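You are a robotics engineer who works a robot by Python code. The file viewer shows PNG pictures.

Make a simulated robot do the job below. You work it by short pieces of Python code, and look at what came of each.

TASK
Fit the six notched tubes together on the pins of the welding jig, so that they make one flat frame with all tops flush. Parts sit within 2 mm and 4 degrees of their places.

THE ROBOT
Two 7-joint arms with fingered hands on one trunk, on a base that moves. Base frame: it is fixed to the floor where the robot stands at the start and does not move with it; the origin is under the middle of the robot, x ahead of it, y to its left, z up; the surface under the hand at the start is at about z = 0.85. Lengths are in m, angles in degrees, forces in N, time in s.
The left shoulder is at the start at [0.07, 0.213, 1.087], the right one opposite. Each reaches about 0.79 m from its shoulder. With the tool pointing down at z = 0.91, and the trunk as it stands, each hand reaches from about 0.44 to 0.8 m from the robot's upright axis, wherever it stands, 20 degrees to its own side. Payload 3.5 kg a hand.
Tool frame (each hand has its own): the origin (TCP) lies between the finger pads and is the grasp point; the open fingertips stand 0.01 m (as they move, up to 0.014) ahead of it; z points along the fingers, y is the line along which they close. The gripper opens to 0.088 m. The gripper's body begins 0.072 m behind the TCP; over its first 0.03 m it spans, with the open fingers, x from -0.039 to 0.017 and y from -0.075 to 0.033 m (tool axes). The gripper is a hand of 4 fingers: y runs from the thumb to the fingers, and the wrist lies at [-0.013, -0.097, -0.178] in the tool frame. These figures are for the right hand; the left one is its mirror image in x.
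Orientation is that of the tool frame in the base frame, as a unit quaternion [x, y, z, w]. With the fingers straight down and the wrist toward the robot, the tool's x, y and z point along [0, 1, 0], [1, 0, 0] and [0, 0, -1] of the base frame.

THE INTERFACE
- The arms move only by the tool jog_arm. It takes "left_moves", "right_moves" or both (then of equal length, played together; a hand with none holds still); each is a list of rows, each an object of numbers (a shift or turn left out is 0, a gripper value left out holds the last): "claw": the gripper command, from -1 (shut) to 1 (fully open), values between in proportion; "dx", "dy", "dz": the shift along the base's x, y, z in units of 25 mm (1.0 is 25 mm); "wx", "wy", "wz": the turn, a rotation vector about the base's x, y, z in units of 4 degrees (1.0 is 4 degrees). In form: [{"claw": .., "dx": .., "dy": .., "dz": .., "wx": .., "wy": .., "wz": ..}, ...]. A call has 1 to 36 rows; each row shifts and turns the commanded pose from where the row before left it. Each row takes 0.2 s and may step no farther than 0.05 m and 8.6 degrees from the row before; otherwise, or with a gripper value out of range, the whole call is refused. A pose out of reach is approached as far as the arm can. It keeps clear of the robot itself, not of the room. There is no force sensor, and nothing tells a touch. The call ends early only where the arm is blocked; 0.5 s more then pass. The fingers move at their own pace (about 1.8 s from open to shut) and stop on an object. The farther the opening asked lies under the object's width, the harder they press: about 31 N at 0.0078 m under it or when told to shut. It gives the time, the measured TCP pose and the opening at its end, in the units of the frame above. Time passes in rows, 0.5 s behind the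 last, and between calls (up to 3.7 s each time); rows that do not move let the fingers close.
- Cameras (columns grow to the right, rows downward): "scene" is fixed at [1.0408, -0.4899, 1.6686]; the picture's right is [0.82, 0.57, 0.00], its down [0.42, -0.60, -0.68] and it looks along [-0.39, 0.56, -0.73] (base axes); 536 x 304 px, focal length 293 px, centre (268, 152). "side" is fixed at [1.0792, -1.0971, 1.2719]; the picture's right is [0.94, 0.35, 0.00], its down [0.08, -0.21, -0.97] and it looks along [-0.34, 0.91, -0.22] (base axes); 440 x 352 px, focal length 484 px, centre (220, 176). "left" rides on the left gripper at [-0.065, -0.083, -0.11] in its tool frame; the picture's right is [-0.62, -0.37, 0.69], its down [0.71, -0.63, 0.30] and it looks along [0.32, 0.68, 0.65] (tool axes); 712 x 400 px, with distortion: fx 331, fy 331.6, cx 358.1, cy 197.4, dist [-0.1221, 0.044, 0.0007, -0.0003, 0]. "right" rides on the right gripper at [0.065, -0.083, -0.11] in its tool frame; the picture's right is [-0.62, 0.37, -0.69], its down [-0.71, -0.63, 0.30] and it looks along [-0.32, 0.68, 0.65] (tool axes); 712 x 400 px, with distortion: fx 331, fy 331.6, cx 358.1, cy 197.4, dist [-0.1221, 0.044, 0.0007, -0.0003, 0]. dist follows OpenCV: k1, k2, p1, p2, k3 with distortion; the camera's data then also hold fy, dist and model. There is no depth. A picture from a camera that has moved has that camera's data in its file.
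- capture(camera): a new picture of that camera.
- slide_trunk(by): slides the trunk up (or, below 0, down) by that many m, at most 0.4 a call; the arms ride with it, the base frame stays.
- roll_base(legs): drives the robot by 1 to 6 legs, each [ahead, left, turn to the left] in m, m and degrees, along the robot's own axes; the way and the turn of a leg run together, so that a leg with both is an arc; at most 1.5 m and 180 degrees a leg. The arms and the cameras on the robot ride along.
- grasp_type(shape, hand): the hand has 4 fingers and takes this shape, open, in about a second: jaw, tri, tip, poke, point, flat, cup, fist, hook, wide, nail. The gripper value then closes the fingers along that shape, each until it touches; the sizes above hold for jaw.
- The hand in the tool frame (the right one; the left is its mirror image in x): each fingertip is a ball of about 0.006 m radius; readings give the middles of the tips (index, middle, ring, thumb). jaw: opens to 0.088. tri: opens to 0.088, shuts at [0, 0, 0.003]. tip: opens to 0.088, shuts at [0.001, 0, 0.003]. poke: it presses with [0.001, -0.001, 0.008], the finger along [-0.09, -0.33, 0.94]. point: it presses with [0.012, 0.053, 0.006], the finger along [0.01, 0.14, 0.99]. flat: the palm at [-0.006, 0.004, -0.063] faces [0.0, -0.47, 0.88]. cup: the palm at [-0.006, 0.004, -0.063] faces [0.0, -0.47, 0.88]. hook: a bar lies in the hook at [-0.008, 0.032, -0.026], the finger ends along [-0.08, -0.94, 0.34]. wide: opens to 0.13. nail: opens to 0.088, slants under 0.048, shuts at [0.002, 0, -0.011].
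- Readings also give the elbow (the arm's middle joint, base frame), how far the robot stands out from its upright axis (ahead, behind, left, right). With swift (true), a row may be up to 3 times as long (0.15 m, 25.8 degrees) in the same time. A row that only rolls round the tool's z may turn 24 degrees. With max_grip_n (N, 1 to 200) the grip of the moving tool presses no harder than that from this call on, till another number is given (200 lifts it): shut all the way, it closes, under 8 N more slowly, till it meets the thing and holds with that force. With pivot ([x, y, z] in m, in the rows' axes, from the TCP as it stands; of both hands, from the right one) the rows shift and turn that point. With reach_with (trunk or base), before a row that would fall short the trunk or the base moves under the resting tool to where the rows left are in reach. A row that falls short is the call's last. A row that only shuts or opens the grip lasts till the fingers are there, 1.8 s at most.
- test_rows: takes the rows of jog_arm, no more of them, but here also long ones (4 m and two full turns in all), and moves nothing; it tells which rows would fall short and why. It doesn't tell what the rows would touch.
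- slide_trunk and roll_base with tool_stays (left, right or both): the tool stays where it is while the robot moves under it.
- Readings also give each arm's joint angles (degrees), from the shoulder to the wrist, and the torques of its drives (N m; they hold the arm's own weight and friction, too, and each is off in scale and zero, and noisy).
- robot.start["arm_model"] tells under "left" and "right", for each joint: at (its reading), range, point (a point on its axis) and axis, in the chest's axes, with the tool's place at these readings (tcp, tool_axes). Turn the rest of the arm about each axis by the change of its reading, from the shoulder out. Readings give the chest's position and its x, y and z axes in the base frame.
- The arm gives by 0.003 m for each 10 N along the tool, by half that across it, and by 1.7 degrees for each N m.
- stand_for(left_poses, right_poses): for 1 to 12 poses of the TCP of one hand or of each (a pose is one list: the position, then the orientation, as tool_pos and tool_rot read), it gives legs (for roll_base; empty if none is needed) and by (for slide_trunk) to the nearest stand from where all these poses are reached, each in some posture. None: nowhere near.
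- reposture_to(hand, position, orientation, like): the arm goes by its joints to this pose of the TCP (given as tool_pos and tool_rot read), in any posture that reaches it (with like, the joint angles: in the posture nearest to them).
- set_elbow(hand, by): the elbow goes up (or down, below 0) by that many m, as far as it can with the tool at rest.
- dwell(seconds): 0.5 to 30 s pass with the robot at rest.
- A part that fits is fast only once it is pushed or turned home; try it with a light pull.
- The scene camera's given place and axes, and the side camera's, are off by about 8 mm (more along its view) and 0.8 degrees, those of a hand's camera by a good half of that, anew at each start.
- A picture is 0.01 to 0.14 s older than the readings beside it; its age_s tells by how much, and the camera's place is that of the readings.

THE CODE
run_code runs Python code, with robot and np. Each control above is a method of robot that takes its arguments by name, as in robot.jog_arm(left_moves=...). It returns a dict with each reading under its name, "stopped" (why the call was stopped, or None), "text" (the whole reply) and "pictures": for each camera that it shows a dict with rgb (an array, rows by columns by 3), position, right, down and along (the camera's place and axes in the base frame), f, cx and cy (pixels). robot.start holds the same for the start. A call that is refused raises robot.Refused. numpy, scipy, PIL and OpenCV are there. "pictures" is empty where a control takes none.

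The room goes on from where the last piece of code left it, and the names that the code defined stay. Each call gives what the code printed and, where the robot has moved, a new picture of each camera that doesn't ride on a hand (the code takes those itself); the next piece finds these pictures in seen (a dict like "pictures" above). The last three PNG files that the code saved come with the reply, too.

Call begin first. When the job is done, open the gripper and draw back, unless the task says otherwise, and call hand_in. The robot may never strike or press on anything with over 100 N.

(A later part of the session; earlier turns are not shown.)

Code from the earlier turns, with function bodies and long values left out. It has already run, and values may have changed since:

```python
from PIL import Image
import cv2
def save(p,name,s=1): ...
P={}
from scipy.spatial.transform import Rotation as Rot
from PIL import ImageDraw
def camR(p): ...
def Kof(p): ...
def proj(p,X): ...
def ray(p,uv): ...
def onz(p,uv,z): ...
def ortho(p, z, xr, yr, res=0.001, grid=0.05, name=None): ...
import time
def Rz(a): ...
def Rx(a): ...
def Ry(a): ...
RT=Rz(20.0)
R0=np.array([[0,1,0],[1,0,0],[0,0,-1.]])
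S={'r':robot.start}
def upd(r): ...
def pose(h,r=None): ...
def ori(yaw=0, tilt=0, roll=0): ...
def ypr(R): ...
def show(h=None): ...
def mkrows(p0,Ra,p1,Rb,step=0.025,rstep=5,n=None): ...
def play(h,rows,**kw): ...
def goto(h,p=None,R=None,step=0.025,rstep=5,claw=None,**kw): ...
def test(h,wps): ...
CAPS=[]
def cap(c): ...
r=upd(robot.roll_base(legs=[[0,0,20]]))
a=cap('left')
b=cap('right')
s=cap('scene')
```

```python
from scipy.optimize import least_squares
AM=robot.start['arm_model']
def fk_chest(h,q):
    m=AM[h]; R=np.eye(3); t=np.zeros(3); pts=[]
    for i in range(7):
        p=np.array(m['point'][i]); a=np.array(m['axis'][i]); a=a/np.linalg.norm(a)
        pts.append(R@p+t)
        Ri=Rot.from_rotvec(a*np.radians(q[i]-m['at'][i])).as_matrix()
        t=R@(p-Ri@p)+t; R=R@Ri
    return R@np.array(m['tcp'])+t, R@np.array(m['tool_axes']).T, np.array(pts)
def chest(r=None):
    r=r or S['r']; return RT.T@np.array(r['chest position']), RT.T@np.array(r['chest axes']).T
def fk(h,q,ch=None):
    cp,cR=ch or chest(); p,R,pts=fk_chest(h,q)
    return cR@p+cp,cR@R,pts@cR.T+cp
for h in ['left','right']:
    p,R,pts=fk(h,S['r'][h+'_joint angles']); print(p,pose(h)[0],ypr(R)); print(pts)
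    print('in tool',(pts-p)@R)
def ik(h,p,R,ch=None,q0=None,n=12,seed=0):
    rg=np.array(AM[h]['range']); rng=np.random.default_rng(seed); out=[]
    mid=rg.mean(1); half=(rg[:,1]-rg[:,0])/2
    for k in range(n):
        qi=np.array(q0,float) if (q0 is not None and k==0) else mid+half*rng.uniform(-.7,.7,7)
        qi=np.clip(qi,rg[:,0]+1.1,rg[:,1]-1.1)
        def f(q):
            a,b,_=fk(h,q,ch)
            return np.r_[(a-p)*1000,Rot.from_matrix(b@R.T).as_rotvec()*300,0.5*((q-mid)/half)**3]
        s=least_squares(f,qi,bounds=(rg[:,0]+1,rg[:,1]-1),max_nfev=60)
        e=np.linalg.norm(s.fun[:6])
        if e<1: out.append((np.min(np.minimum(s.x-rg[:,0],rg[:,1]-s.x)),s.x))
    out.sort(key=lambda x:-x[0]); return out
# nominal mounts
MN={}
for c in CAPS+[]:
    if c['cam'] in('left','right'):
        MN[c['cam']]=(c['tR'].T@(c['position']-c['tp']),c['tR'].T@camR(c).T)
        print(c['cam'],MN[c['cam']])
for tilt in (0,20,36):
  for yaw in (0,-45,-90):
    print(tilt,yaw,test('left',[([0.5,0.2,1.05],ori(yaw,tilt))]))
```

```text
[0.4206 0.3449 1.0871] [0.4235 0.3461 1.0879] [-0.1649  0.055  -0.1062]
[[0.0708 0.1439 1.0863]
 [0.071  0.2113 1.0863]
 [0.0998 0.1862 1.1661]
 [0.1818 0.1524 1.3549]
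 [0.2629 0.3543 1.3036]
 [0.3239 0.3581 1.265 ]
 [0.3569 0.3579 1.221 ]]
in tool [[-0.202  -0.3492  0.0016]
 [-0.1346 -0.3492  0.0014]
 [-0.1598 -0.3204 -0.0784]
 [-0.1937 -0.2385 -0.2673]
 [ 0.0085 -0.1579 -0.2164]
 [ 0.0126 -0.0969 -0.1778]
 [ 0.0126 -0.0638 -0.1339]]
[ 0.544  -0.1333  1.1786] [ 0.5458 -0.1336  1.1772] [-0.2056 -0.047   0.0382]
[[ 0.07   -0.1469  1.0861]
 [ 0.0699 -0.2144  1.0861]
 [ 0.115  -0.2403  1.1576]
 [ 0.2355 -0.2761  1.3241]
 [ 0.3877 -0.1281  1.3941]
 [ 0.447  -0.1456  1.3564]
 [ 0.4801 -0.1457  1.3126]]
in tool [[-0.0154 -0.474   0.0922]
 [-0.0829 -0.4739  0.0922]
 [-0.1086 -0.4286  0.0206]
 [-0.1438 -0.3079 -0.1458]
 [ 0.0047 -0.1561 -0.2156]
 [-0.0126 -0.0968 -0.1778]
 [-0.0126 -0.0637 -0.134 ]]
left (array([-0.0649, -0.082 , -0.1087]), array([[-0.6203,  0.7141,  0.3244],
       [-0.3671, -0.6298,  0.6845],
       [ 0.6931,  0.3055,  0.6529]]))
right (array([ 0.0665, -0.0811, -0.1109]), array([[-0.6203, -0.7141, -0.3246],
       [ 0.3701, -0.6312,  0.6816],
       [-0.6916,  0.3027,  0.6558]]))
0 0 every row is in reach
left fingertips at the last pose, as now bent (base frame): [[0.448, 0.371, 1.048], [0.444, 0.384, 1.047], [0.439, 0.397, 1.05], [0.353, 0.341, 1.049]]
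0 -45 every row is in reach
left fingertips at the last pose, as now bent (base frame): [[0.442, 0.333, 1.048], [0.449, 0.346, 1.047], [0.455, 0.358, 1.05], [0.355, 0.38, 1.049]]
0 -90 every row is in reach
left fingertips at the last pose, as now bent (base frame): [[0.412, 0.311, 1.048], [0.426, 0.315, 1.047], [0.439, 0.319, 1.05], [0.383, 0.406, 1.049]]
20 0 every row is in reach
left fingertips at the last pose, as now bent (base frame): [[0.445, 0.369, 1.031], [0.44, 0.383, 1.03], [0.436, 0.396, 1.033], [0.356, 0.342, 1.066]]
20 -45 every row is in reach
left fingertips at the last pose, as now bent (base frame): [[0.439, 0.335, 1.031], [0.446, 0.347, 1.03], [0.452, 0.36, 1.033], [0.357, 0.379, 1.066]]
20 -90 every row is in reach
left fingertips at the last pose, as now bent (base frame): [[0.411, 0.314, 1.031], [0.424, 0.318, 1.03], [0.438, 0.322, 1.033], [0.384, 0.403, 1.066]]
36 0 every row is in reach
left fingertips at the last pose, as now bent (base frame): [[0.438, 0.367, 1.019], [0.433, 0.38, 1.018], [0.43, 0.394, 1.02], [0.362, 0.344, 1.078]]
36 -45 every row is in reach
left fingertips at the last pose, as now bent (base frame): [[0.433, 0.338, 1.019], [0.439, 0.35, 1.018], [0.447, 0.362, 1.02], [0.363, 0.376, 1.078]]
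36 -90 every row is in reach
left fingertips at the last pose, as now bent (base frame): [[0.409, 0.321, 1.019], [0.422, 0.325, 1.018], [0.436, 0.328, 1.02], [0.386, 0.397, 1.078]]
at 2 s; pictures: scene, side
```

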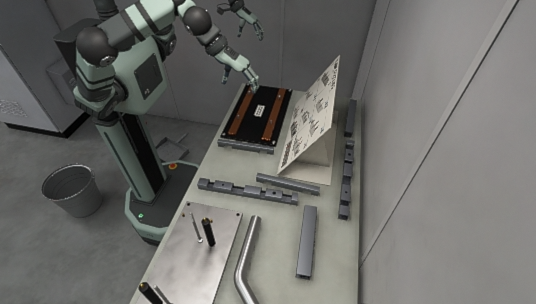

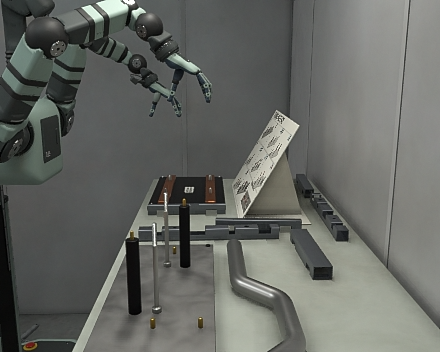

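```python
upd(robot.slide_trunk(by=0.10)); show()
goto('right',[0.45,-0.33,1.2],ori(0,0))
views=[([0.48,0.26,1.08],ori(0,20)),([0.50,0.16,1.06],ori(0,36)),([0.48,0.16,1.06],ori(-30,25)),([0.48,0.22,1.06],ori(-60,20)),([0.52,0.24,1.05],ori(-90,20)),([0.52,0.14,1.02],ori(-90,30))]
print(test('left',views)[:300])
LV=[]
for p,R in views:
    goto('left',p,R); robot.dwell(seconds=0.5); c=cap('left'); LV.append(c); show('left')
    print(c['tR'].T@(c['position']-c['tp']))
def sheet(cs,name,cols=2,s=1):
    ims=[Image.fromarray(c['rgb'].astype(np.uint8)) if isinstance(c,dict) else c for c in cs]
    ims=[i.resize((int(i.width*s),int(i.height*s)),Image.LANCZOS) for i in ims]
    w=max(i.width for i in ims); h=max(i.height for i in ims); rows=(len(ims)+cols-1)//cols
    I=Image.new('RGB',(w*cols,h*rows))
    for k,i in enumerate(ims):
        I.paste(i,((k%cols)*w,(k//cols)*h))
        if isinstance(cs[k],dict): ImageDraw.Draw(I).text(((k%cols)*w+4,(k//cols)*h+4),str(cs[k].get('id')),fill=(255,255,0))
    I.save(name)
sheet(LV,'s1.png')
```

```text
left [0.4242 0.3462 1.185 ] ypr [-0.21  0.16  0.03] w 0.0874 q [160.2, -16.5, -63.5, 117.8, -61.1, -20.8, -9.2] elb [0.182 0.151 1.455]
right [ 0.5479 -0.1317  1.2773] ypr [-0.21  0.16  0.03] w 0.0876 q [147.8, 17.0, 63.3, 73.6, 76.1, -24.7, -35.1] elb [ 0.236 -0.275  1.425]
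base [-0.0016 -0.002 ] -0.10000000000000142 chest z 1.1867 t 3.4
goto err [-0.0033 -0.0006  0.0023] 0.2093737745736206
every row is in reach
left fingertips at the last pose, as now bent (base frame): [[0.448, 0.269, 0.994], [0.462, 0.274, 0.993], [0.475, 0.277, 0.995], [0.424, 0.351, 1.044]]
left [0.4801 0.2594 1.0805] ypr [-0.01 19.78 -0.07] w 0.0874 q [150.1, -15.0, -33.6, 106.4, -39.2, -28.9, 6.5] elb [0.236 0.15  1.427]
base [-0.0016 -0.002 ] -0.10000000000000142 chest z 1.1871 t 8.3
[-0.0648 -0.0813 -0.1084]
left [0.499  0.1611 1.0584] ypr [-0.24 36.12 -0.06] w 0.0874 q [141.5, -14.1, -16.4, 87.3, -34.7, -50.6, 23.9] elb [0.271 0.149 1.397]
base [-0.0015 -0.002 ] -0.10000000000000142 chest z 1.1871 t 10.9
[-0.0653 -0.0811 -0.1099]
left [0.4796 0.16   1.0608] ypr [-29.61  25.     0.11] w 0.0874 q [151.4, -12.3, -10.4, 102.6, -27.4, -36.0, -12.4] elb [0.234 0.155 1.425]
base [-0.0016 -0.002 ] -0.10000000000000142 chest z 1.1862 t 13.3
[-0.0649 -0.0816 -0.1081]
left [0.4782 0.2214 1.0611] ypr [-60.04  20.2   -0.25] w 0.0874 q [148.7, -4.1, -20.1, 101.4, -39.3, -37.8, -46.9] elb [0.249 0.202 1.425]
base [-0.0015 -0.002 ] -0.10000000000000142 chest z 1.1862 t 16.2
[-0.064  -0.0818 -0.1073]
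left [0.5218 0.2399 1.0489] ypr [-90.52  19.78  -0.23] w 0.0874 q [137.0, 2.1, -19.8, 81.6, -49.1, -51.0, -66.2] elb [0.286 0.231 1.385]
base [-0.0016 -0.002 ] -0.10000000000000142 chest z 1.1861 t 18.5
[-0.0656 -0.0831 -0.1096]
left [0.5192 0.139  1.0206] ypr [-89.64  30.08   0.35] w 0.0874 q [136.3, -16.1, -13.2, 84.5, -40.8, -44.7, -56.8] elb [0.288 0.138 1.372]
base [-0.0015 -0.002 ] -0.10000000000000142 chest z 1.1872 t 20.5
[-0.0654 -0.0822 -0.1085]
at 21 s; pictures: scene, side, s1.png
```

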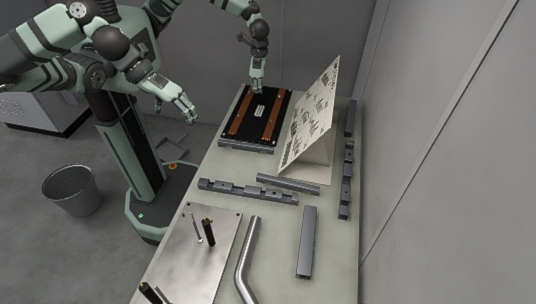

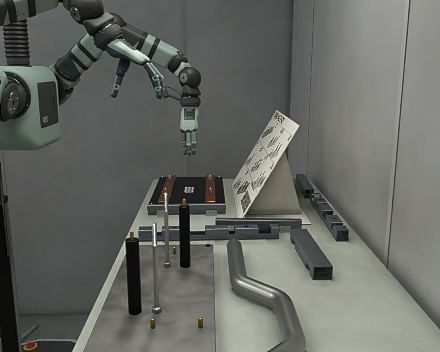

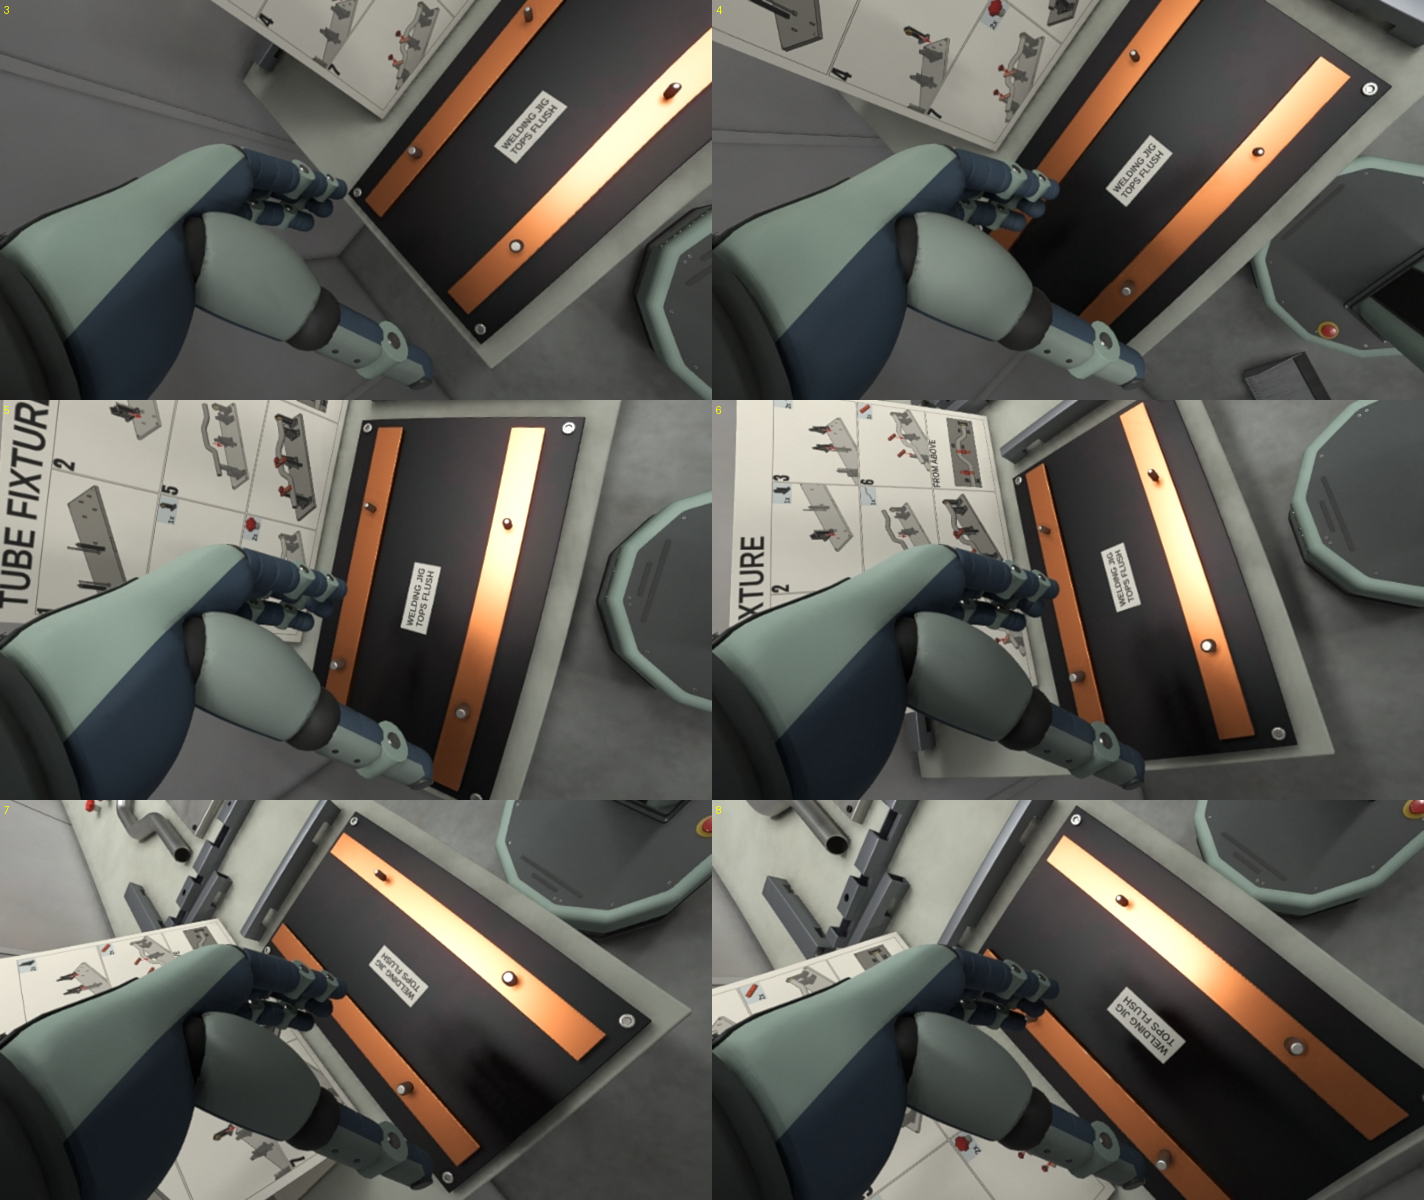

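```python
views=[([0.52,0.05,1.04],ori(-70,10)),([0.54,0.10,1.06],ori(-30,0)),([0.55,0.15,1.08],ori(0,0,-10)),([0.52,0.12,0.98],ori(-20,25,10))]
for p,R in views:
    goto('left',p,R); robot.dwell(seconds=0.5); c=cap('left'); LV.append(c)
show('left')
goto('left',[0.45,0.25,1.1],ori(0,20)); goto('left',[0.42,0.42,1.12],ori(0,20))
RV=[]
views=[([0.50,-0.25,1.10],ori(0,20)),([0.52,-0.10,1.06],ori(0,25)),([0.52,0.02,1.06],ori(0,20)),([0.50,0.06,1.06],ori(30,25)),([0.50,0.04,1.06],ori(60,20)),([0.52,0.02,1.04],ori(90,20)),([0.54,-0.05,1.06],ori(70,0)),([0.55,-0.02,1.06],ori(30,0,10))]
print(test('right',views)[:300])
for p,R in views:
    goto('right',p,R); robot.dwell(seconds=0.5); c=cap('right'); RV.append(c); 
show()
sheet(LV[-4:],'s1.png'); sheet(RV,'s2.png')
```

```text
left [0.5195 0.1185 0.9786] ypr [-19.79  25.15  10.27] w 0.0874 q [138.2, -13.2, 7.2, 95.1, 2.5, -28.6, -11.6] elb [0.28  0.139 1.384]
base [-0.0015 -0.002 ] -0.10000000000000142 chest z 1.1855 t 30.2
every row is in reach
right fingertips at the last pose, as now bent (base frame): [[0.552, 0.209, 1.058], [0.563, 0.202, 1.054], [0.574, 0.192, 1.055], [0.492, 0.13, 1.058]]
left [0.4174 0.4228 1.1187] ypr [ 0.14 19.55 -0.17] w 0.0874 q [168.9, 17.3, -29.0, 104.8, -0.3, -42.2, -33.0] elb [0.149 0.314 1.457]
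right [ 0.5486 -0.0195  1.0607] ypr [29.86 -0.01  9.65] w 0.0876 q [124.0, 23.6, 60.6, 96.0, 38.3, -8.2, -36.5] elb [ 0.31  -0.31   1.331]
base [-0.0016 -0.002 ] -0.10000000000000142 chest z 1.1877 t 54.6
at 55 s; pictures: scene, side, s1.png, s2.png
```

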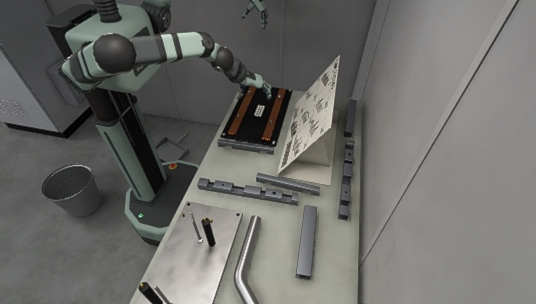

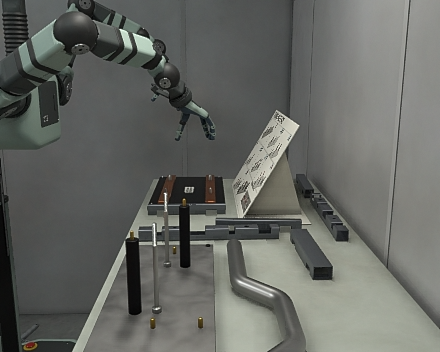

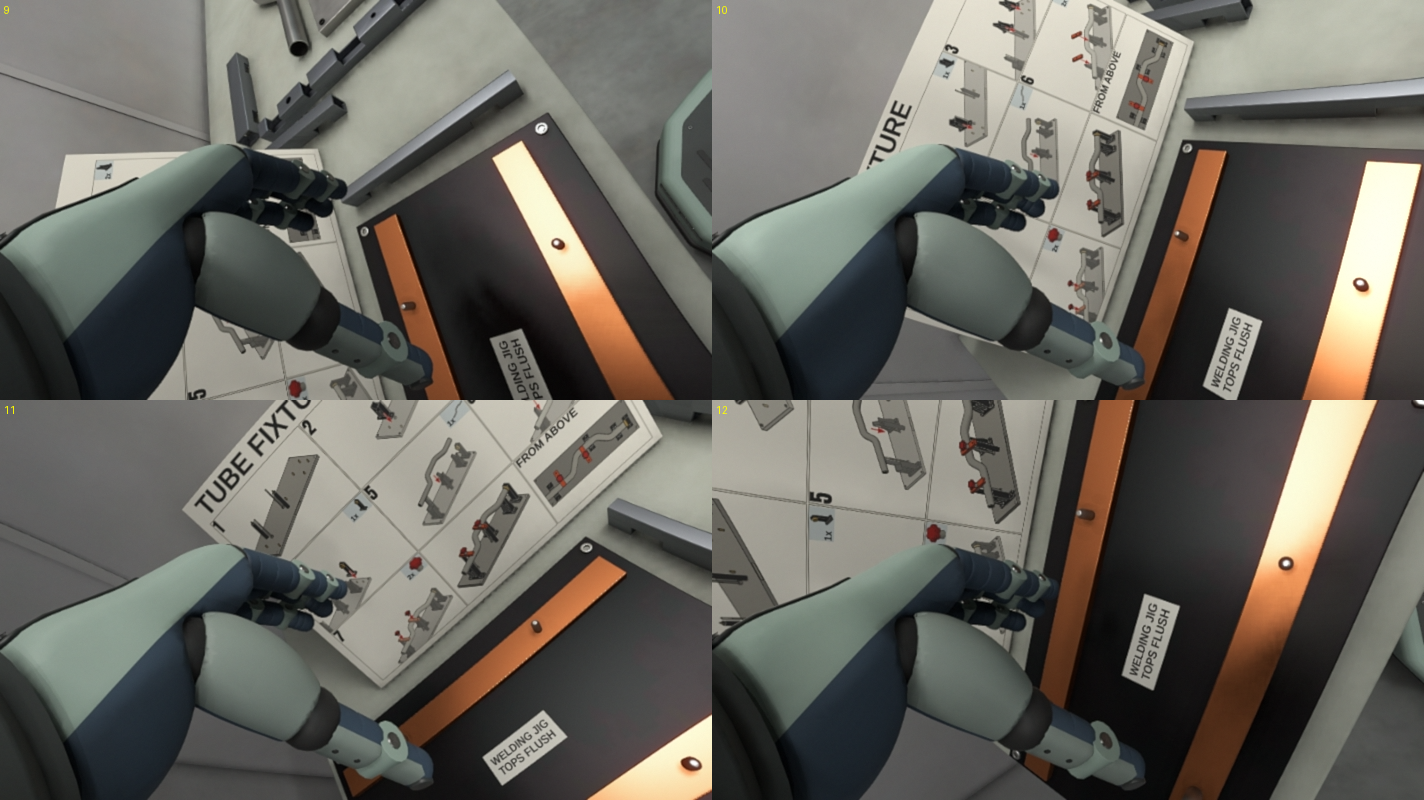

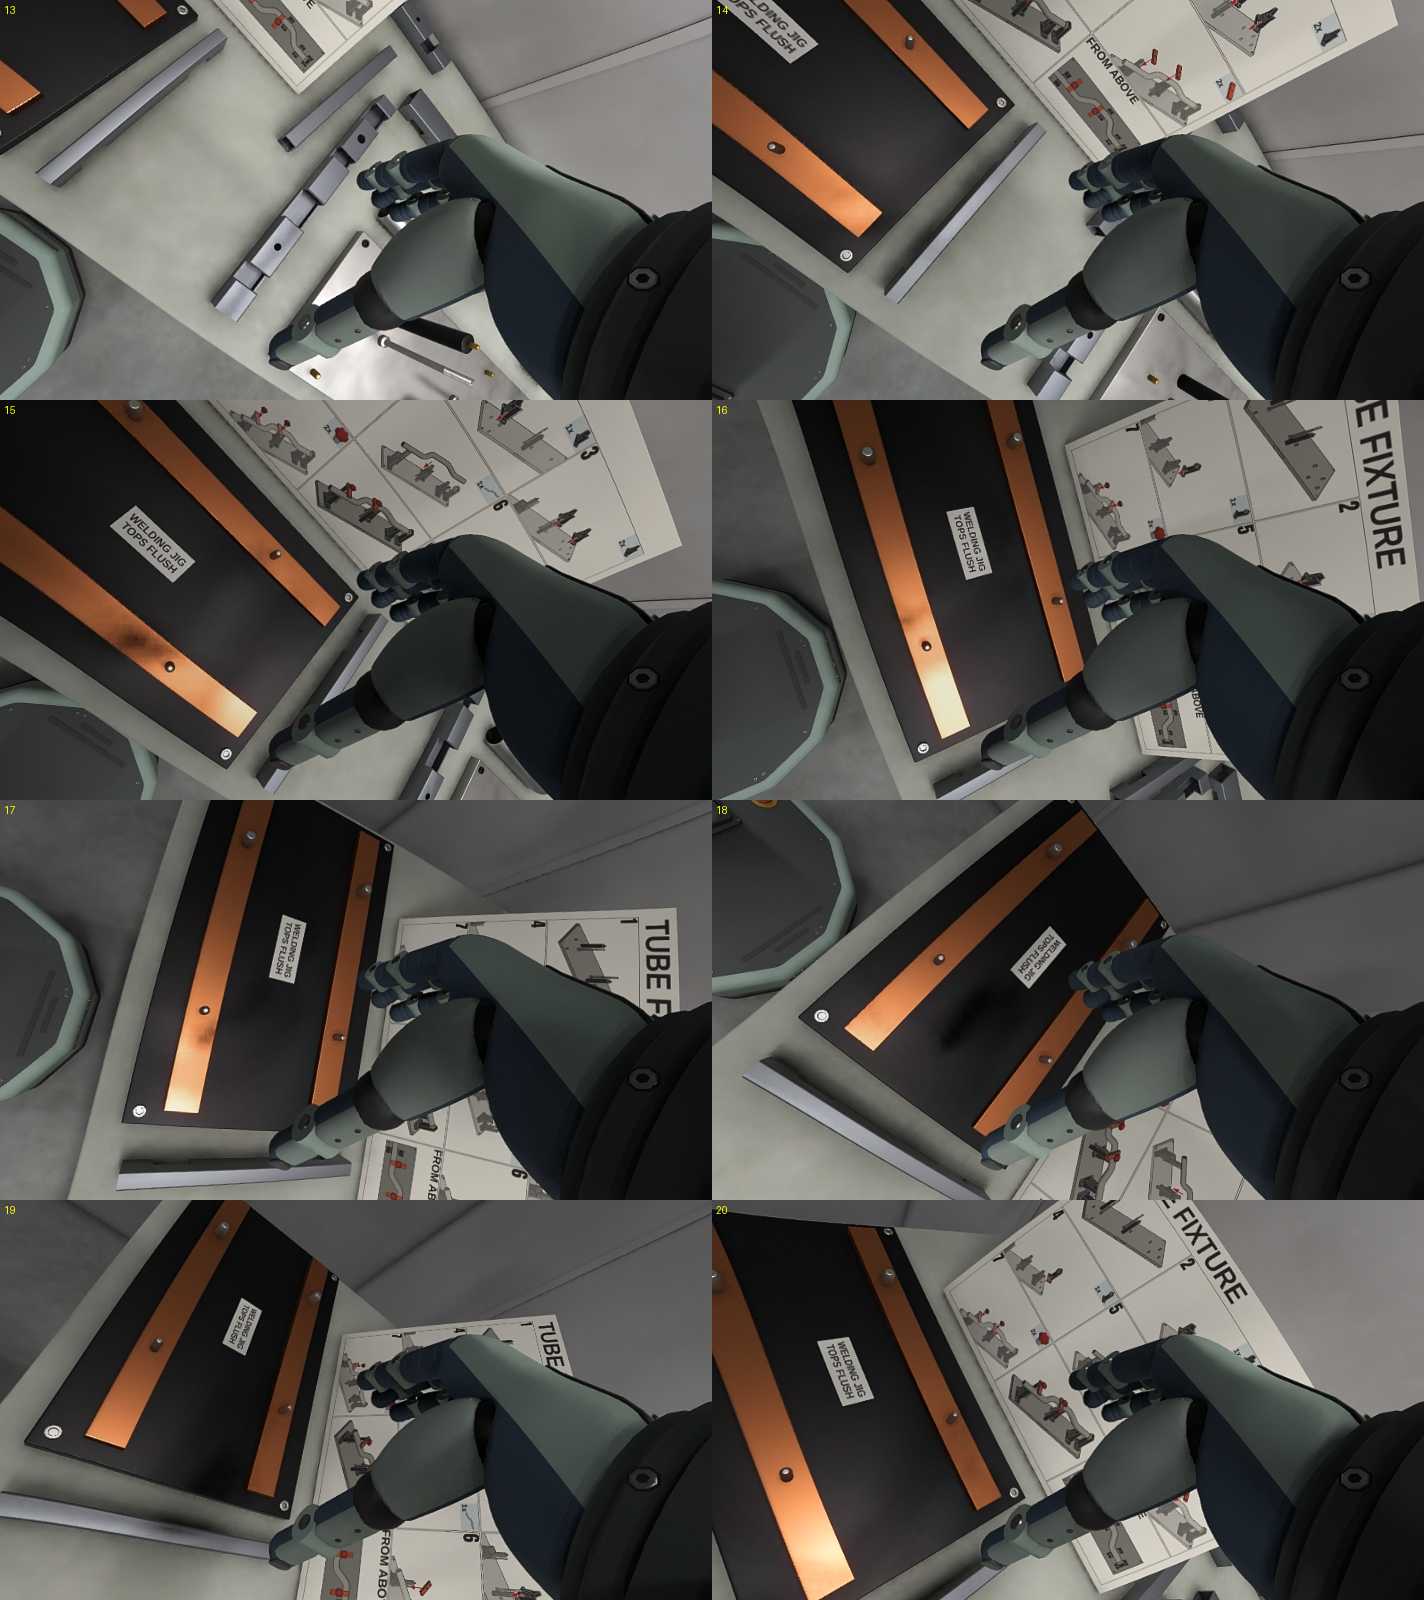

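```python
def tri(obs,caps=None):
    A=np.zeros((3,3)); b=np.zeros(3); L=[]
    for i,uv in obs.items():
        p=(caps or CAPS)[i]; d=ray(p,uv)[0]; M=np.eye(3)-np.outer(d,d); A+=M; b+=M@p['position']; L.append((M,p['position']))
    X=np.linalg.solve(A,b)
    return X,np.array([np.linalg.norm(M@(X-o)) for M,o in L])*1000
BL=tri({3:(383,118),11:(383,287),16:(354,43),17:(400,118),19:(343,134),20:(232,92)})
BR=tri({10:(482,42),11:(662,36),13:(301,94),20:(392,393)})
TL=tri({11:(182,107),17:(676,108),19:(555,115)})
TR=tri({15:(682,145),14:(686,22),9:(65,155)})
for x in (BL,BR,TL,TR): print(x)
print('pin near big',tri({3:(516,246),5:(461,313),6:(497,246),7:(508,178),8:(585,248),16:(155,52),17:(249,36)}))
print('pin near small',tri({3:(676,87),4:(548,152),5:(507,123),9:(558,244),10:(649,285),15:(170,267),17:(205,211)}))
print('label',tri({3:(530,126),5:(420,198),7:(398,176),16:(257,143),20:(133,171)}))
print('strip corner',tri({3:(468,314),6:(543,335),7:(606,235),8:(698,314)}))
print('table corner',tri({3:(491,367),6:(622,353),7:(692,214)}))
# hand masks (open jaw)
def handmask(h):
    m=np.zeros((400,712),np.uint8)
    if h=='left': pts=[(0,235),(130,170),(215,138),(250,138),(320,155),(352,180),(352,200),(338,215),(318,236),(295,236),(345,290),(400,315),(440,355),(440,400),(0,400)]
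    else: pts=[(712,195),(650,208),(545,158),(470,128),(440,136),(385,148),(352,170),(352,190),(385,225),(395,228),(350,270),(300,300),(262,345),(265,372),(290,378),(345,358),(410,328),(480,295),(490,330),(550,400),(712,400)]
    cv2.fillPoly(m,[np.array(pts,np.int32)],255); return cv2.dilate(m,np.ones((5,5),np.uint8))
HM={h:handmask(h) for h in('left','right')}
ims=[]
for i in (5,16):
    a=CAPS[i]['rgb'].astype(np.uint8).copy(); a[HM[CAPS[i]['cam']]>0,0]=200; ims.append(Image.fromarray(a))
sheet(ims,'s1.png')
```

```text
(array([0.6611, 0.2376, 0.856 ]), array([1.9034, 2.4917, 4.164 , 3.283 , 1.8035, 2.8799]))
(array([ 0.6788, -0.179 ,  0.8574]), array([1.9508, 2.9039, 1.5005, 5.4201]))
(array([0.804 , 0.2389, 1.1121]), array([4.4542, 3.0865, 1.6615]))
(array([ 0.82  , -0.1671,  1.1125]), array([4.235 , 0.5743, 3.7813]))
pin near big (array([0.4503, 0.2306, 0.8878]), array([0.9454, 0.9392, 1.4865, 4.3241, 2.4781, 1.7335, 4.3162]))
pin near small (array([0.4567, 0.0569, 0.8871]), array([1.5394, 0.3828, 0.445 , 2.8667, 1.6398, 3.7089, 2.6733]))
label (array([0.5231, 0.1422, 0.8636]), array([1.3574, 0.3625, 3.5954, 2.7578, 1.0841]))
strip corner (array([0.4338, 0.3128, 0.8718]), array([2.2996, 1.3133, 2.4645, 0.7013]))
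table corner (array([0.3781, 0.3428, 0.8411]), array([2.7781, 0.8496, 2.4486]))
at 55 s; pictures: s1.png
```

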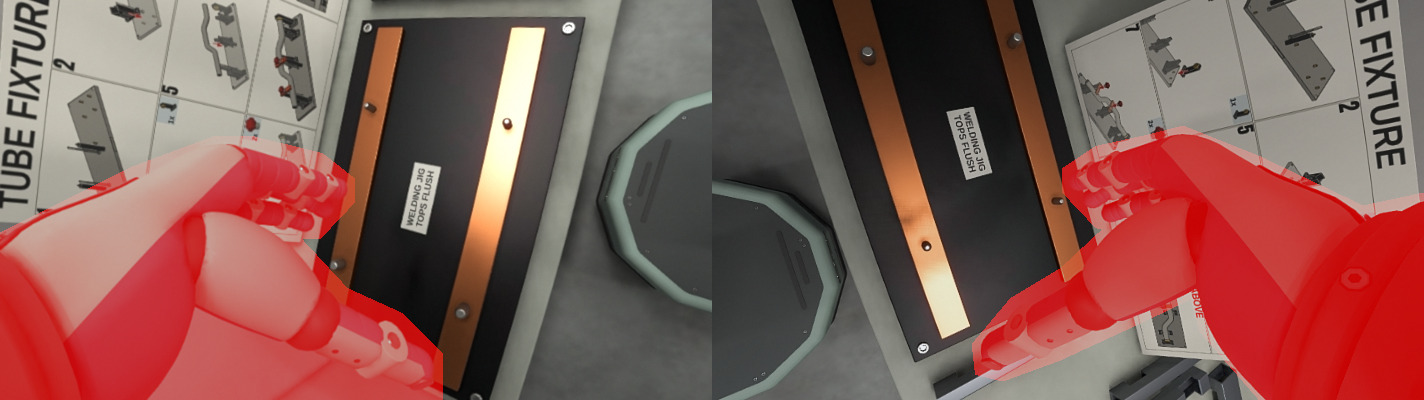

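```python
from scipy.sparse import lil_matrix
def gray(p):
    if 'g' not in p: p['g']=cv2.cvtColor(p['rgb'].astype(np.uint8),cv2.COLOR_RGB2GRAY).astype(np.float32)
    return p['g']
def patch(p,X,e1,e2,n,res,mask=None):
    g=(np.arange(2*n+1)-n)*res
    G=X+g[None,:,None]*e1+g[:,None,None]*e2
    uv=proj(p,G).astype(np.float32)
    im=cv2.remap(gray(p),uv[...,0],uv[...,1],cv2.INTER_CUBIC)
    m=HM[p['cam']] if mask is None else mask
    ok=cv2.remap(255-m,uv[...,0],uv[...,1],cv2.INTER_NEAREST,borderValue=0)>0
    sc=np.linalg.svd(np.array([uv[n,n+1]-uv[n,n],uv[n+1,n]-uv[n,n]]))[1][1]/res/1000
    return im,ok,sc
def subpix(r):
    j,i=np.unravel_index(np.argmax(r),r.shape)
    if i in(0,r.shape[1]-1) or j in (0,r.shape[0]-1): return None
    w=r[j-1:j+2,i-1:i+2].astype(float)
    g=np.array([w[1,2]-w[1,0],w[2,1]-w[0,1]])/2
    H=np.array([[w[1,2]+w[1,0]-2*w[1,1],(w[2,2]+w[0,0]-w[0,2]-w[2,0])/4],[0,w[2,1]+w[0,1]-2*w[1,1]]]); H[1,0]=H[0,1]
    if np.linalg.det(H)<=1e-9: return None
    d=-np.linalg.solve(H,g)
    if np.abs(d).max()>1: return None
    return i+d[0],j+d[1],r[j,i]
def corr(p,m,e=None):
    q=dict(p); Rc=camR(p).T; pos=p['position']+Rc@m[:3]; Rn=Rc@Rot.from_rotvec(m[3:6]).as_matrix()
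    if e is not None: pos=pos+e[:3]; Rn=Rot.from_rotvec(e[3:]).as_matrix()@Rn
    q['position']=pos; q['right'],q['down'],q['along']=Rn.T; return q
for c in CAPS: gray(c)
ids=[0,1]+list(range(3,21))
e1=BR[0]-BL[0]; e1/=np.linalg.norm(e1); e2=(BL[0]+BR[0]-TL[0]-TR[0]); e2-=e1*(e1@e2); e2/=np.linalg.norm(e2)
feats=[]
O=(BL[0]+BR[0]+TL[0]+TR[0])/4
for i in (11,10,20,15,5,16,1):
    im,ok,_=patch(CAPS[i],O,e1,e2,220,0.001)
    ok=cv2.erode(ok.astype(np.uint8),np.ones((21,21),np.uint8)); ok[:80]=0; ok[-80:]=0; ok[:,:22]=0; ok[:,-22:]=0
    for x,y in cv2.goodFeaturesToTrack(cv2.GaussianBlur(im,(0,0),1),60,0.05,18,mask=ok,blockSize=9).reshape(-1,2):
        X=O+e1*(x-220)*.001+e2*(y-220)*.001
        if all(np.linalg.norm(X-f['X'])>0.02 for f in feats): feats.append(dict(X=X,e1=e1,e2=e2,n=18))
ex=np.array([0,-1.,0]); ey=np.array([-1.,0,0])
for d in (-0.03,-0.01,0.01,0.03):
    for dd in (-0.008,0.008): feats.append(dict(X=np.array([0.5231+dd,0.1422+d,0.8636]),e1=ex,e2=ey,n=18))
for i,uv,z in [(3,(481,329),.866),(3,(357,192),.866),(5,(568,28),.866),(5,(367,27),.866),(3,(468,314),.871),(3,(448,292),.871),(3,(380,217),.871),(3,(365,203),.871),(5,(545,28),.871),(5,(511,27),.871),(5,(402,27),.871),(5,(378,27),.871)]:
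    feats.append(dict(X=onz(CAPS[i],uv,z)[0],e1=ex,e2=ey,n=12))
print(len(feats))
def track(cams,srch):
    obs=[]; res=0.0006
    for k,f in enumerate(feats):
        n=f['n']; ps={}
        for i in cams:
            im,ok,sc=patch(cams[i],f['X'],f['e1'],f['e2'],n+srch,res)
            if ok[srch-2:-srch+2,srch-2:-srch+2].all() and sc>0.35: ps[i]=(im,sc)
        if len(ps)<3: continue
        ref=max(ps,key=lambda i:ps[i][1]); T=cv2.GaussianBlur(ps[ref][0],(0,0),1.2)[srch:-srch,srch:-srch]
        o=[]
        for i in ps:
            s=subpix(cv2.matchTemplate(cv2.GaussianBlur(ps[i][0],(0,0),1.0),T,cv2.TM_CCOEFF_NORMED))
            if s and s[2]>0.85:
                X=f['X']+f['e1']*(s[0]-srch)*res+f['e2']*(s[1]-srch)*res
                o.append((k,i,proj(cams[i],X)))
        if len(o)>=3: obs+=o
    return obs
def BA(obs,base,sp=0.0005,sr=0.001,m0=None):
    ks=sorted({o[0] for o in obs}); vi=sorted({o[1] for o in obs})
    K={k:j for j,k in enumerate(ks)}; V={v:j for j,v in enumerate(vi)}
    by={v:(np.array([K[o[0]] for o in obs if o[1]==v]),np.array([o[2] for o in obs if o[1]==v])) for v in vi}
    nv=len(vi)
    def un(x): return x[:12].reshape(2,6),x[12:12+6*nv].reshape(nv,6),x[12+6*nv:].reshape(-1,3)
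    def f(x):
        m,e,X=un(x); r=[]
        for v in vi:
            q=corr(base[v],m[0 if base[v]['cam']=='left' else 1],e[V[v]])
            d=(proj(q,X[by[v][0]])-by[v][1])/0.2; d=d/(1+(d**2).sum(1,keepdims=True)/6)**0.35
            r.append(d.ravel())
        r.append((e/np.r_[[sp]*3,[sr]*3]).ravel()); r.append((m/np.r_[[.005]*3,[.01]*3]).ravel())
        return np.concatenate(r)
    x=np.r_[np.zeros(12+6*nv),np.array([feats[k]['X'] for k in ks]).ravel()]
    if m0 is not None: x[:12]=m0.ravel()
    for it in range(12):
        r=f(x); J=np.zeros((len(r),len(x))); h=1e-6
        for j in range(12+6*nv):
            y=x.copy(); y[j]+=h; J[:,j]=(f(y)-r)/h
        rowk=np.concatenate([np.repeat(by[v][0],2) for v in vi])
        for a in range(3):
            y=x.copy(); y[12+6*nv+a::3]+=h; d=(f(y)-r)/h
            J[np.arange(len(rowk)),12+6*nv+3*rowk+a]=d[:len(rowk)]
        dx=-np.linalg.solve(J.T@J+1e-3*np.eye(len(x)),J.T@r)
        t=1
        while t>0.01 and (f(x+t*dx)**2).sum()>(r**2).sum(): t/=2
        x=x+t*dx
        if np.abs(t*dx).max()<2e-5: break
    m,e,X=un(x); r=f(x)
    print('n',len(obs),'med px',np.median(np.abs(r[:2*len(obs)]))*.2,'cost',(r**2).sum(),'e rms',e.std(0)*1000)
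    C=np.linalg.inv(J.T@J+1e-3*np.eye(len(x))); print('sd m',np.sqrt(np.diag(C))[:12]*1000)
    return m,{v:e[V[v]] for v in vi},{k:X[K[k]] for k in ks}
cams={i:CAPS[i] for i in ids}
t=time.time(); m=None
for srch in (16,6,4):
    obs=track(cams,srch)
    m,E,XX=BA(obs,CAPS,m0=m)
    for k in XX: feats[k]['X']=XX[k]
    cams={i:corr(CAPS[i],m[0 if CAPS[i]['cam']=='left' else 1],E.get(i)) for i in ids}
    print(m*1000,time.time()-t)
for i in E: print(i,sum(o[1]==i for o in obs),E[i]*1000)
```

```text
101
n 611 med px 0.03205381591440059 cost 188.03816023806672 e rms [0.4822 0.3458 0.5225 0.6814 0.7356 0.6173]
sd m [0.3922 0.3041 0.5575 0.799  0.6703 0.9117 0.4371 0.3159 0.5643 0.8168 0.6871 0.9135]
[[ 5.6261  0.8634 -0.5607  8.4719 -9.6043 -0.4607]
 [ 1.2397  2.4331 -4.9645 -8.7816  7.4347  4.3863]] 13.557204484939575
n 626 med px 0.027936274013036312 cost 179.8377400799175 e rms [0.4876 0.345  0.523  0.6835 0.7336 0.6422]
sd m [0.3905 0.3015 0.5562 0.7894 0.6616 0.9045 0.4355 0.3142 0.5626 0.8096 0.6746 0.9061]
[[ 5.636   0.8604 -0.5246  8.4453 -9.5939 -0.4123]
 [ 1.2076  2.4867 -4.9212 -8.6622  7.4494  4.4854]] 31.195263624191284
n 628 med px 0.02790275830704977 cost 179.08843689981606 e rms [0.4878 0.3451 0.5236 0.6877 0.7327 0.6412]
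sd m [0.3903 0.3006 0.5558 0.7849 0.6595 0.9043 0.435  0.3139 0.562  0.8089 0.6694 0.9057]
[[ 5.6284  0.8553 -0.5248  8.4303 -9.5813 -0.4291]
 [ 1.2107  2.4913 -4.9214 -8.649   7.4517  4.4793]] 43.18282675743103
0 21 [ 0.3156 -0.0678 -0.2529 -0.5217  0.7342  0.4784]
1 57 [-0.1815 -0.0087  0.3011  0.0563 -0.2365  1.3568]
3 23 [ 0.0785  0.2212  0.6744  0.7544 -0.3627 -0.0314]
4 27 [-0.2821  0.2547  0.0149  0.533   0.7269  0.1151]
5 42 [ 0.2444  0.1095  0.3993  0.2947 -0.9538  0.7479]
6 51 [-0.3388 -0.3539  0.7057 -0.8619 -1.0517 -1.3598]
7 25 [-0.4451 -0.0532 -0.3459  0.5673  1.3729  0.2889]
8 17 [ 0.1113  0.2803 -0.3611  0.2916 -0.4505  0.6471]
9 10 [-0.7019  0.6014 -0.5974  0.8794  0.9683 -0.2615]
10 49 [ 1.027   0.668  -1.0974  0.7211  0.2501 -0.2335]
11 56 [ 0.4324  0.0568  0.2394 -0.533  -0.6624 -0.0972]
12 24 [-0.0446 -0.6582  0.8584 -0.6344 -0.8829 -0.9272]
13 10 [ 0.734   0.2863  0.5292  0.2822 -1.3568 -0.0428]
14 25 [ 0.0764 -0.1997 -1.0166  0.1845  0.6732 -0.1031]
15 47 [-0.2462 -0.352   0.1515 -1.1346 -0.184  -0.6719]
16 35 [ 0.2633  0.0806 -0.3795 -0.8769  0.4398  0.7071]
17 19 [-0.371  -0.3683  0.148  -1.0733  0.3158  0.5013]
18 15 [ 0.5336 -0.1895 -0.0897 -0.3165 -0.3141  0.0455]
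19 24 [-1.1491  0.3206 -0.1238  0.8606  0.6663 -0.9454]
20 51 [ 0.0546 -0.5235  0.2904  0.981   0.0271 -0.3547]
at 55 s; pictures: none, as the robot has not moved
```

```python
MC={'left':m[0].copy(),'right':m[1].copy()}
C={i:cams[i] for i in ids}
for h in ('left','right'):
    D=[];DR=[]
    for i in ids:
        c=CAPS[i]
        if c['cam']==h:
            D.append(c['tR'].T@(c['position']-c['tp'])); DR.append(Rot.from_matrix(c['tR'].T@camR(c).T))
    D=np.array(D); Rm=Rot.concatenate(DR).mean()
    print(h,D.mean(0),D.std(0)*1000,[(round(np.degrees((r*Rm.inv()).magnitude()),2)) for r in DR])
    D2=np.array([CAPS[i]['tR'].T@(C[i]['position']-CAPS[i]['tp']) for i in ids if CAPS[i]['cam']==h]); print(D2.mean(0),D2.std(0)*1000)
    MN[h]=(D.mean(0),Rm.as_matrix())
for k in range(len(feats)-20,len(feats)): print(k,feats[k]['X'],k in XX)
def crop(p,X,n=20,s=8):
    uv=proj(p,X); 
    M=np.array([[s,0,-s*(uv[0]-n)],[0,s,-s*(uv[1]-n)]],float)
    return Image.fromarray(cv2.warpAffine(p['rgb'].astype(np.uint8),M,(2*n*s,2*n*s),flags=cv2.INTER_CUBIC))
ims=[]
for X,vs in [([0.451,0.231,0.88],(3,7,8,11,16)),([0.457,0.057,0.88],(3,8,10,14,19)),([0.59,0.235,0.88],(3,7,8,16,20)),([0.597,0.062,0.88],(4,11,12,14,20))]:
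    for i in vs: ims.append(crop(C[i],np.array(X),18,8))
sheet(ims,'s1.png',cols=5)
```

```text
left [-0.065  -0.0819 -0.1088] [0.594  0.6549 0.8177] [np.float64(0.09), np.float64(0.15), np.float64(0.15), np.float64(0.18), np.float64(0.06), np.float64(0.19), np.float64(0.12), np.float64(0.12), np.float64(0.13), np.float64(0.12), np.float64(0.16)]
[-0.068  -0.0848 -0.105 ] [0.46   0.4161 0.6162]
right [ 0.0654 -0.0818 -0.111 ] [0.9136 0.8426 0.767 ] [np.float64(0.14), np.float64(0.07), np.float64(0.14), np.float64(0.12), np.float64(0.14), np.float64(0.17), np.float64(0.17), np.float64(0.19), np.float64(0.09)]
[ 0.0645 -0.0863 -0.1143] [0.9147 0.6508 0.4603]
81 [0.5134 0.1098 0.8615] True
82 [0.5295 0.1097 0.8615] True
83 [0.5134 0.1298 0.8614] True
84 [0.5298 0.1298 0.8614] True
85 [0.5136 0.1498 0.8614] True
86 [0.5298 0.1497 0.8615] True
87 [0.5138 0.1689 0.8615] True
88 [0.5301 0.1689 0.8615] True
89 [0.4096 0.3152 0.8632] True
90 [0.6203 0.3193 0.8634] True
91 [ 0.4271 -0.0415  0.8641] True
92 [ 0.6314 -0.0367  0.8637] True
93 [0.4283 0.3137 0.8705] True
94 [0.4577 0.3132 0.8712] True
95 [0.5677 0.3186 0.8689] True
96 [0.5976 0.3215 0.871 ] False
97 [ 0.4455 -0.0379  0.8705] True
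98 [ 0.4756 -0.0379  0.8705] True
99 [ 0.5851 -0.0364  0.8692] True
100 [ 0.6142 -0.0346  0.8701] True
at 55 s; pictures: s1.png
```

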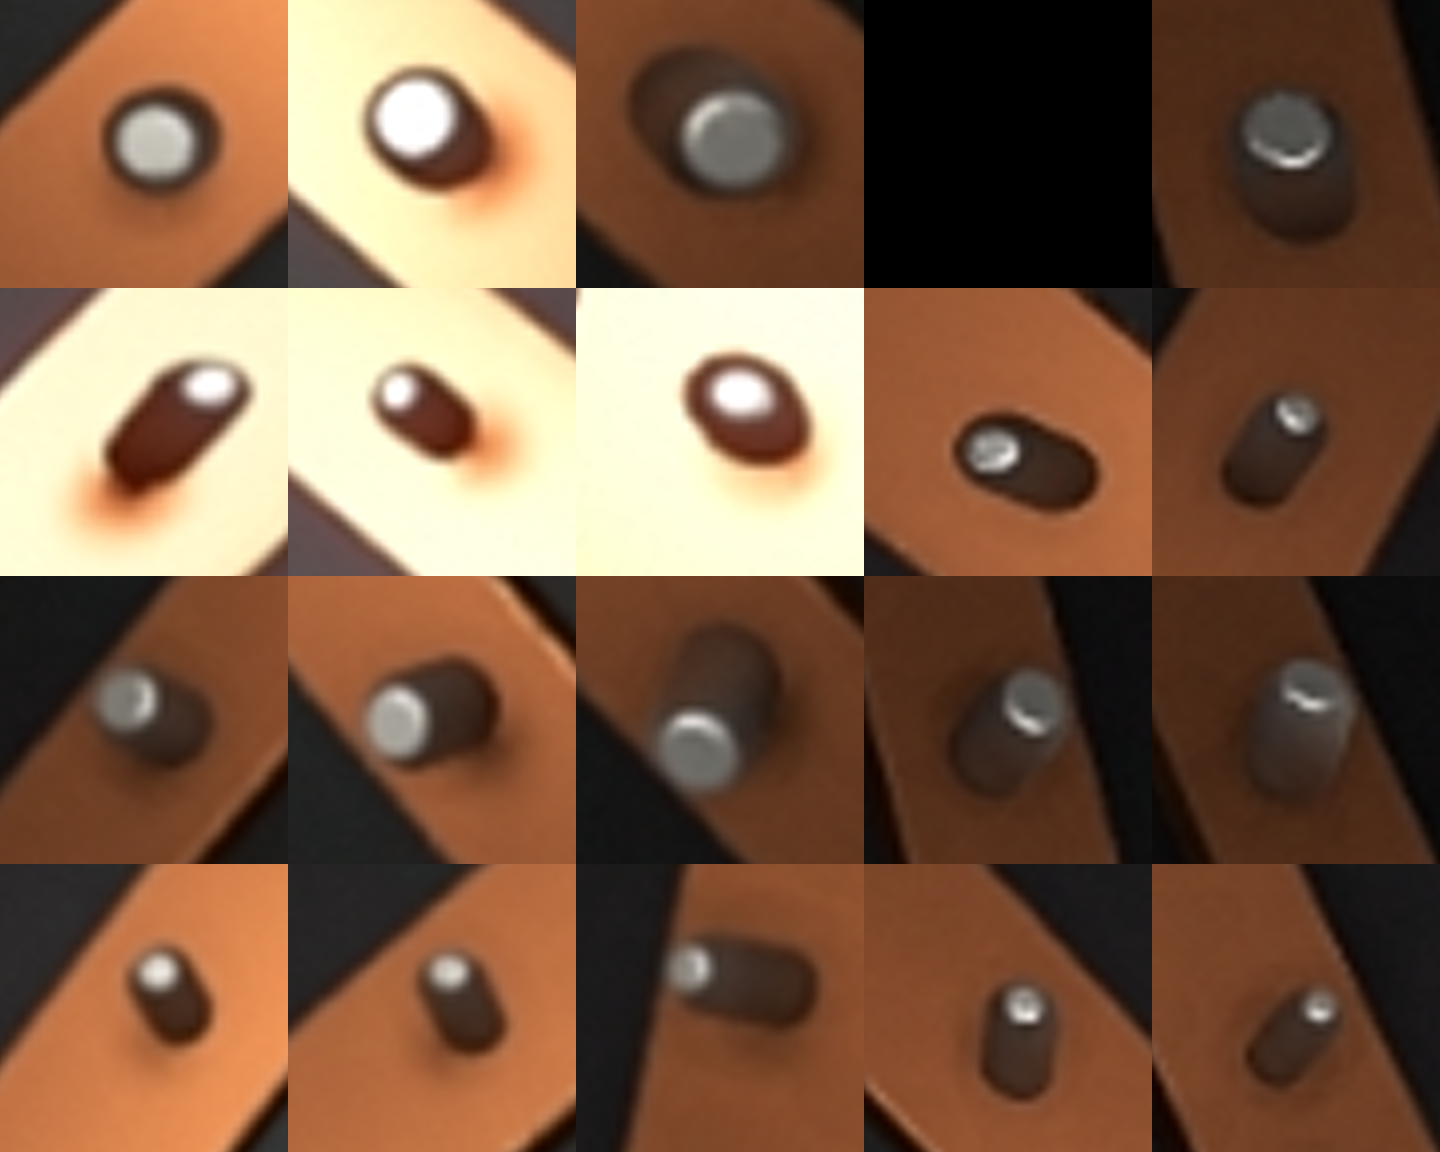

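```python
from scipy.ndimage import map_coordinates
def rgbf(p):
    if 'fs' not in p: p['fs']=cv2.GaussianBlur(p['rgb'].astype(np.float32),(0,0),0.6)
    return p['fs']
def seg(a,b,n,m=0.06):
    a=np.asarray(a,float); b=np.asarray(b,float); t=np.linspace(m,1-m,n)[:,None]
    return a+(b-a)*t, np.tile((b-a)/np.linalg.norm(b-a),(n,1))
def circ(c,r,n=16,a0=0,a1=2*np.pi):
    a=a0+(a1-a0)*(np.arange(n)+.5)/n
    return np.asarray(c)+r*np.c_[np.cos(a),np.sin(a),0*a], np.c_[-np.sin(a),np.cos(a),0*a]
def cat(L): return np.vstack([l[0] for l in L]),np.vstack([l[1] for l in L])
def findedges(p,X,T,srch,mask=None,thr=4,near=0.0):
    uv=proj(p,X); d=proj(p,X+T*1e-4)-uv; ln=np.linalg.norm(d,axis=1); d/=ln[:,None]+1e-12
    n=np.c_[-d[:,1],d[:,0]]
    s=np.arange(-srch-0.75,srch+0.76,0.25)
    im=rgbf(p); prof=0
    for tt in (-1,0,1):
        G=uv[:,None,:]+n[:,None,:]*s[None,:,None]+d[:,None,:]*tt
        G=np.clip(G,-10,2000).astype(np.float32)
        prof=prof+cv2.remap(im,G[...,0],G[...,1],cv2.INTER_CUBIC)/3
    g=np.linalg.norm(prof[:,4:]-prof[:,:-4],axis=2)/np.sqrt(3); ss=s[2:-2]
    pk=np.zeros_like(g,bool); pk[:,1:-1]=(g[:,1:-1]>=g[:,:-2])&(g[:,1:-1]>g[:,2:])
    sc=np.where(pk&(g>thr),g*np.exp(-near*(ss/srch)**2),0)
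    k=np.clip(sc.argmax(1),1,len(ss)-2); r=np.arange(len(k))
    a,b,c=g[r,k-1],g[r,k],g[r,k+1]; off=ss[k]+0.25*np.clip((a-c)/(2*(a-2*b+c)-1e-9),-1,1)
    H,W=im.shape[:2]
    ok=(sc.max(1)>0)&(uv[:,0]>3)&(uv[:,0]<W-4)&(uv[:,1]>3)&(uv[:,1]<H-4)
    mk=p.get('mask',HM.get(p['cam'])) if mask is None else mask
    if mk is not None: ok&=mk[np.clip(uv[:,1],0,H-1).astype(int),np.clip(uv[:,0],0,W-1).astype(int)]==0
    return uv+n*off[:,None],n,ok,b
def efit(model,x0,views,free=None,sched=(4,3,2,1.5),prior=None,verbose=True,near=1.0,thr=4):
    # model(x,view)->(X,T,vis)
    x=dict(x0); free=free or list(x0)
    for srch in sched:
        O=[]
        for v in views:
            X,T,vis=model(x,v,True); q,n,ok,g=findedges(v,X,T,srch,near=near,thr=thr); ok&=vis
            O.append((v,q[ok],n[ok],ok,np.sqrt(np.minimum(g[ok]/15,1))))
        def f(z):
            y=dict(x); y.update(zip(free,z))
            r=[((proj(v,model(y,v,False)[0][ok])-q)*n).sum(1)*w for v,q,n,ok,w in O if ok.any()]
            if prior: r.append(np.array([(y[k]-mu)/sd*0.3 for k,(mu,sd) in prior.items()]))
            return np.concatenate(r)
        s=least_squares(f,[x[k] for k in free],loss='soft_l1',f_scale=0.15*srch,x_scale='jac',max_nfev=15)
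        x.update(zip(free,map(float,s.x)))
    sd=np.sqrt(np.diag(np.linalg.pinv(s.jac.T@s.jac)))*0.4
    if verbose: print('n',[int(o[3].sum()) for o in O],'med',np.median(np.abs(s.fun)).round(3),' '.join('%s=%.4f(%.4f)'%(k,x[k],e) for k,e in zip(free,sd)))
    return x
def overlay(p,X,vis=None,s=3,box=None,col=(255,0,0),pad=25):
    uv=proj(p,X); H,W=p['rgb'].shape[:2]
    if vis is not None: uv=uv[vis]
    if box is None:
        g=uv[(uv[:,0]>0)&(uv[:,0]<W)&(uv[:,1]>0)&(uv[:,1]<H)]
        if len(g)==0: g=np.array([[0,0],[W,H]])
        box=(max(0,int(g[:,0].min()-pad)),max(0,int(g[:,1].min()-pad)),min(W,int(g[:,0].max()+pad)),min(H,int(g[:,1].max()+pad)))
    I=Image.fromarray(p['rgb'].astype(np.uint8)).crop(box); I=I.resize((int(I.width*s),int(I.height*s)),Image.BICUBIC); d=ImageDraw.Draw(I)
    for u,v in uv:
        a,b=(u-box[0]+.5)*s,(v-box[1]+.5)*s; d.rectangle([a-.5,b-.5,a+.5,b+.5],fill=col)
    return I
def jigmodel(x,v,dov):
    R=Rz(x['a']); o=np.array([x['u'],x['v'],x['z']]); L=[]; vis=[]
    cp=R.T@(v['position']-o)
    for s,nm in ((-1,'n'),(1,'f')):
        u=s*x['sp']/2; w=x['w']/2; l=x['L']/2
        cs=[(u-w,-l,0),(u+w,-l,0),(u+w,l,0),(u-w,l,0)]
        for k in range(4): L.append(seg(cs[k],cs[(k+1)%4],8 if k%2==0 else 40))
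        for nm2 in 'bs':
            c=np.array([u+x['du'+nm+nm2],x['v'+nm+nm2],0]); r=x['r'+nm2]
            a=np.arctan2(cp[1]-c[1],cp[0]-c[0])
            L.append(circ(c,r,10,a-1.4,a+1.4))
            for sg in(-1,1):
                b=c+r*np.array([np.cos(a+sg*np.pi/2),np.sin(a+sg*np.pi/2),0]); L.append(seg(b,b+[0,0,x['h']-0.004],5))
            L.append(circ(c+[0,0,x['h']],x['t'+nm2],12))
    X,T=cat(L); return X@R.T+o,T@R.T,np.ones(len(X),bool)
J0=dict(u=0.5216,v=0.1395,z=0.870,a=1.6+0,sp=0.139,w=0.030,L=0.352,h=0.017,rb=0.006,rs=0.004,tb=0.004,ts=0.002,dunb=0,duns=0,dufb=0,dufs=0,vnb=0.09,vns=-0.083,vfb=0.09,vfs=-0.083)
print('pins',tri({3:(516,246),5:(461,313),6:(497,246),7:(508,178),8:(585,248),16:(155,52),17:(249,36)},C))
print(tri({3:(676,87),4:(548,152),5:(507,123),9:(558,244),10:(649,285),15:(170,267),17:(205,211)},C))
J0['a']=np.degrees(np.arctan2(0.4455-0.4283,0.3516))
JV=[C[i] for i in ids]
J=efit(jigmodel,J0,JV,free=['u','v','z','a','sp','w','L'],sched=(4,3))
sheet([overlay(C[i],jigmodel(J,C[i],0)[0],s=2,box=(0,0,712,400)) for i in (8,20)],'s1.png',cols=1)
```

```text
pins (array([0.4497, 0.2299, 0.8841]), array([0.8422, 0.3742, 1.1151, 1.0913, 0.587 , 0.4688, 0.3856]))
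(array([0.4555, 0.0544, 0.8845]), array([0.9115, 0.5138, 0.7117, 0.9752, 0.9607, 0.8687, 1.3404]))
n [180, 75, 280, 226, 285, 293, 257, 233, 156, 166, 144, 189, 19, 143, 230, 283, 282, 241, 302, 265] med 0.308 u=0.5229(0.0000) v=0.1398(0.0000) z=0.8714(0.0001) a=1.9126(0.0058) sp=0.1397(0.0000) w=0.0293(0.0000) L=0.3493(0.0001)
at 55 s; pictures: s1.png
```

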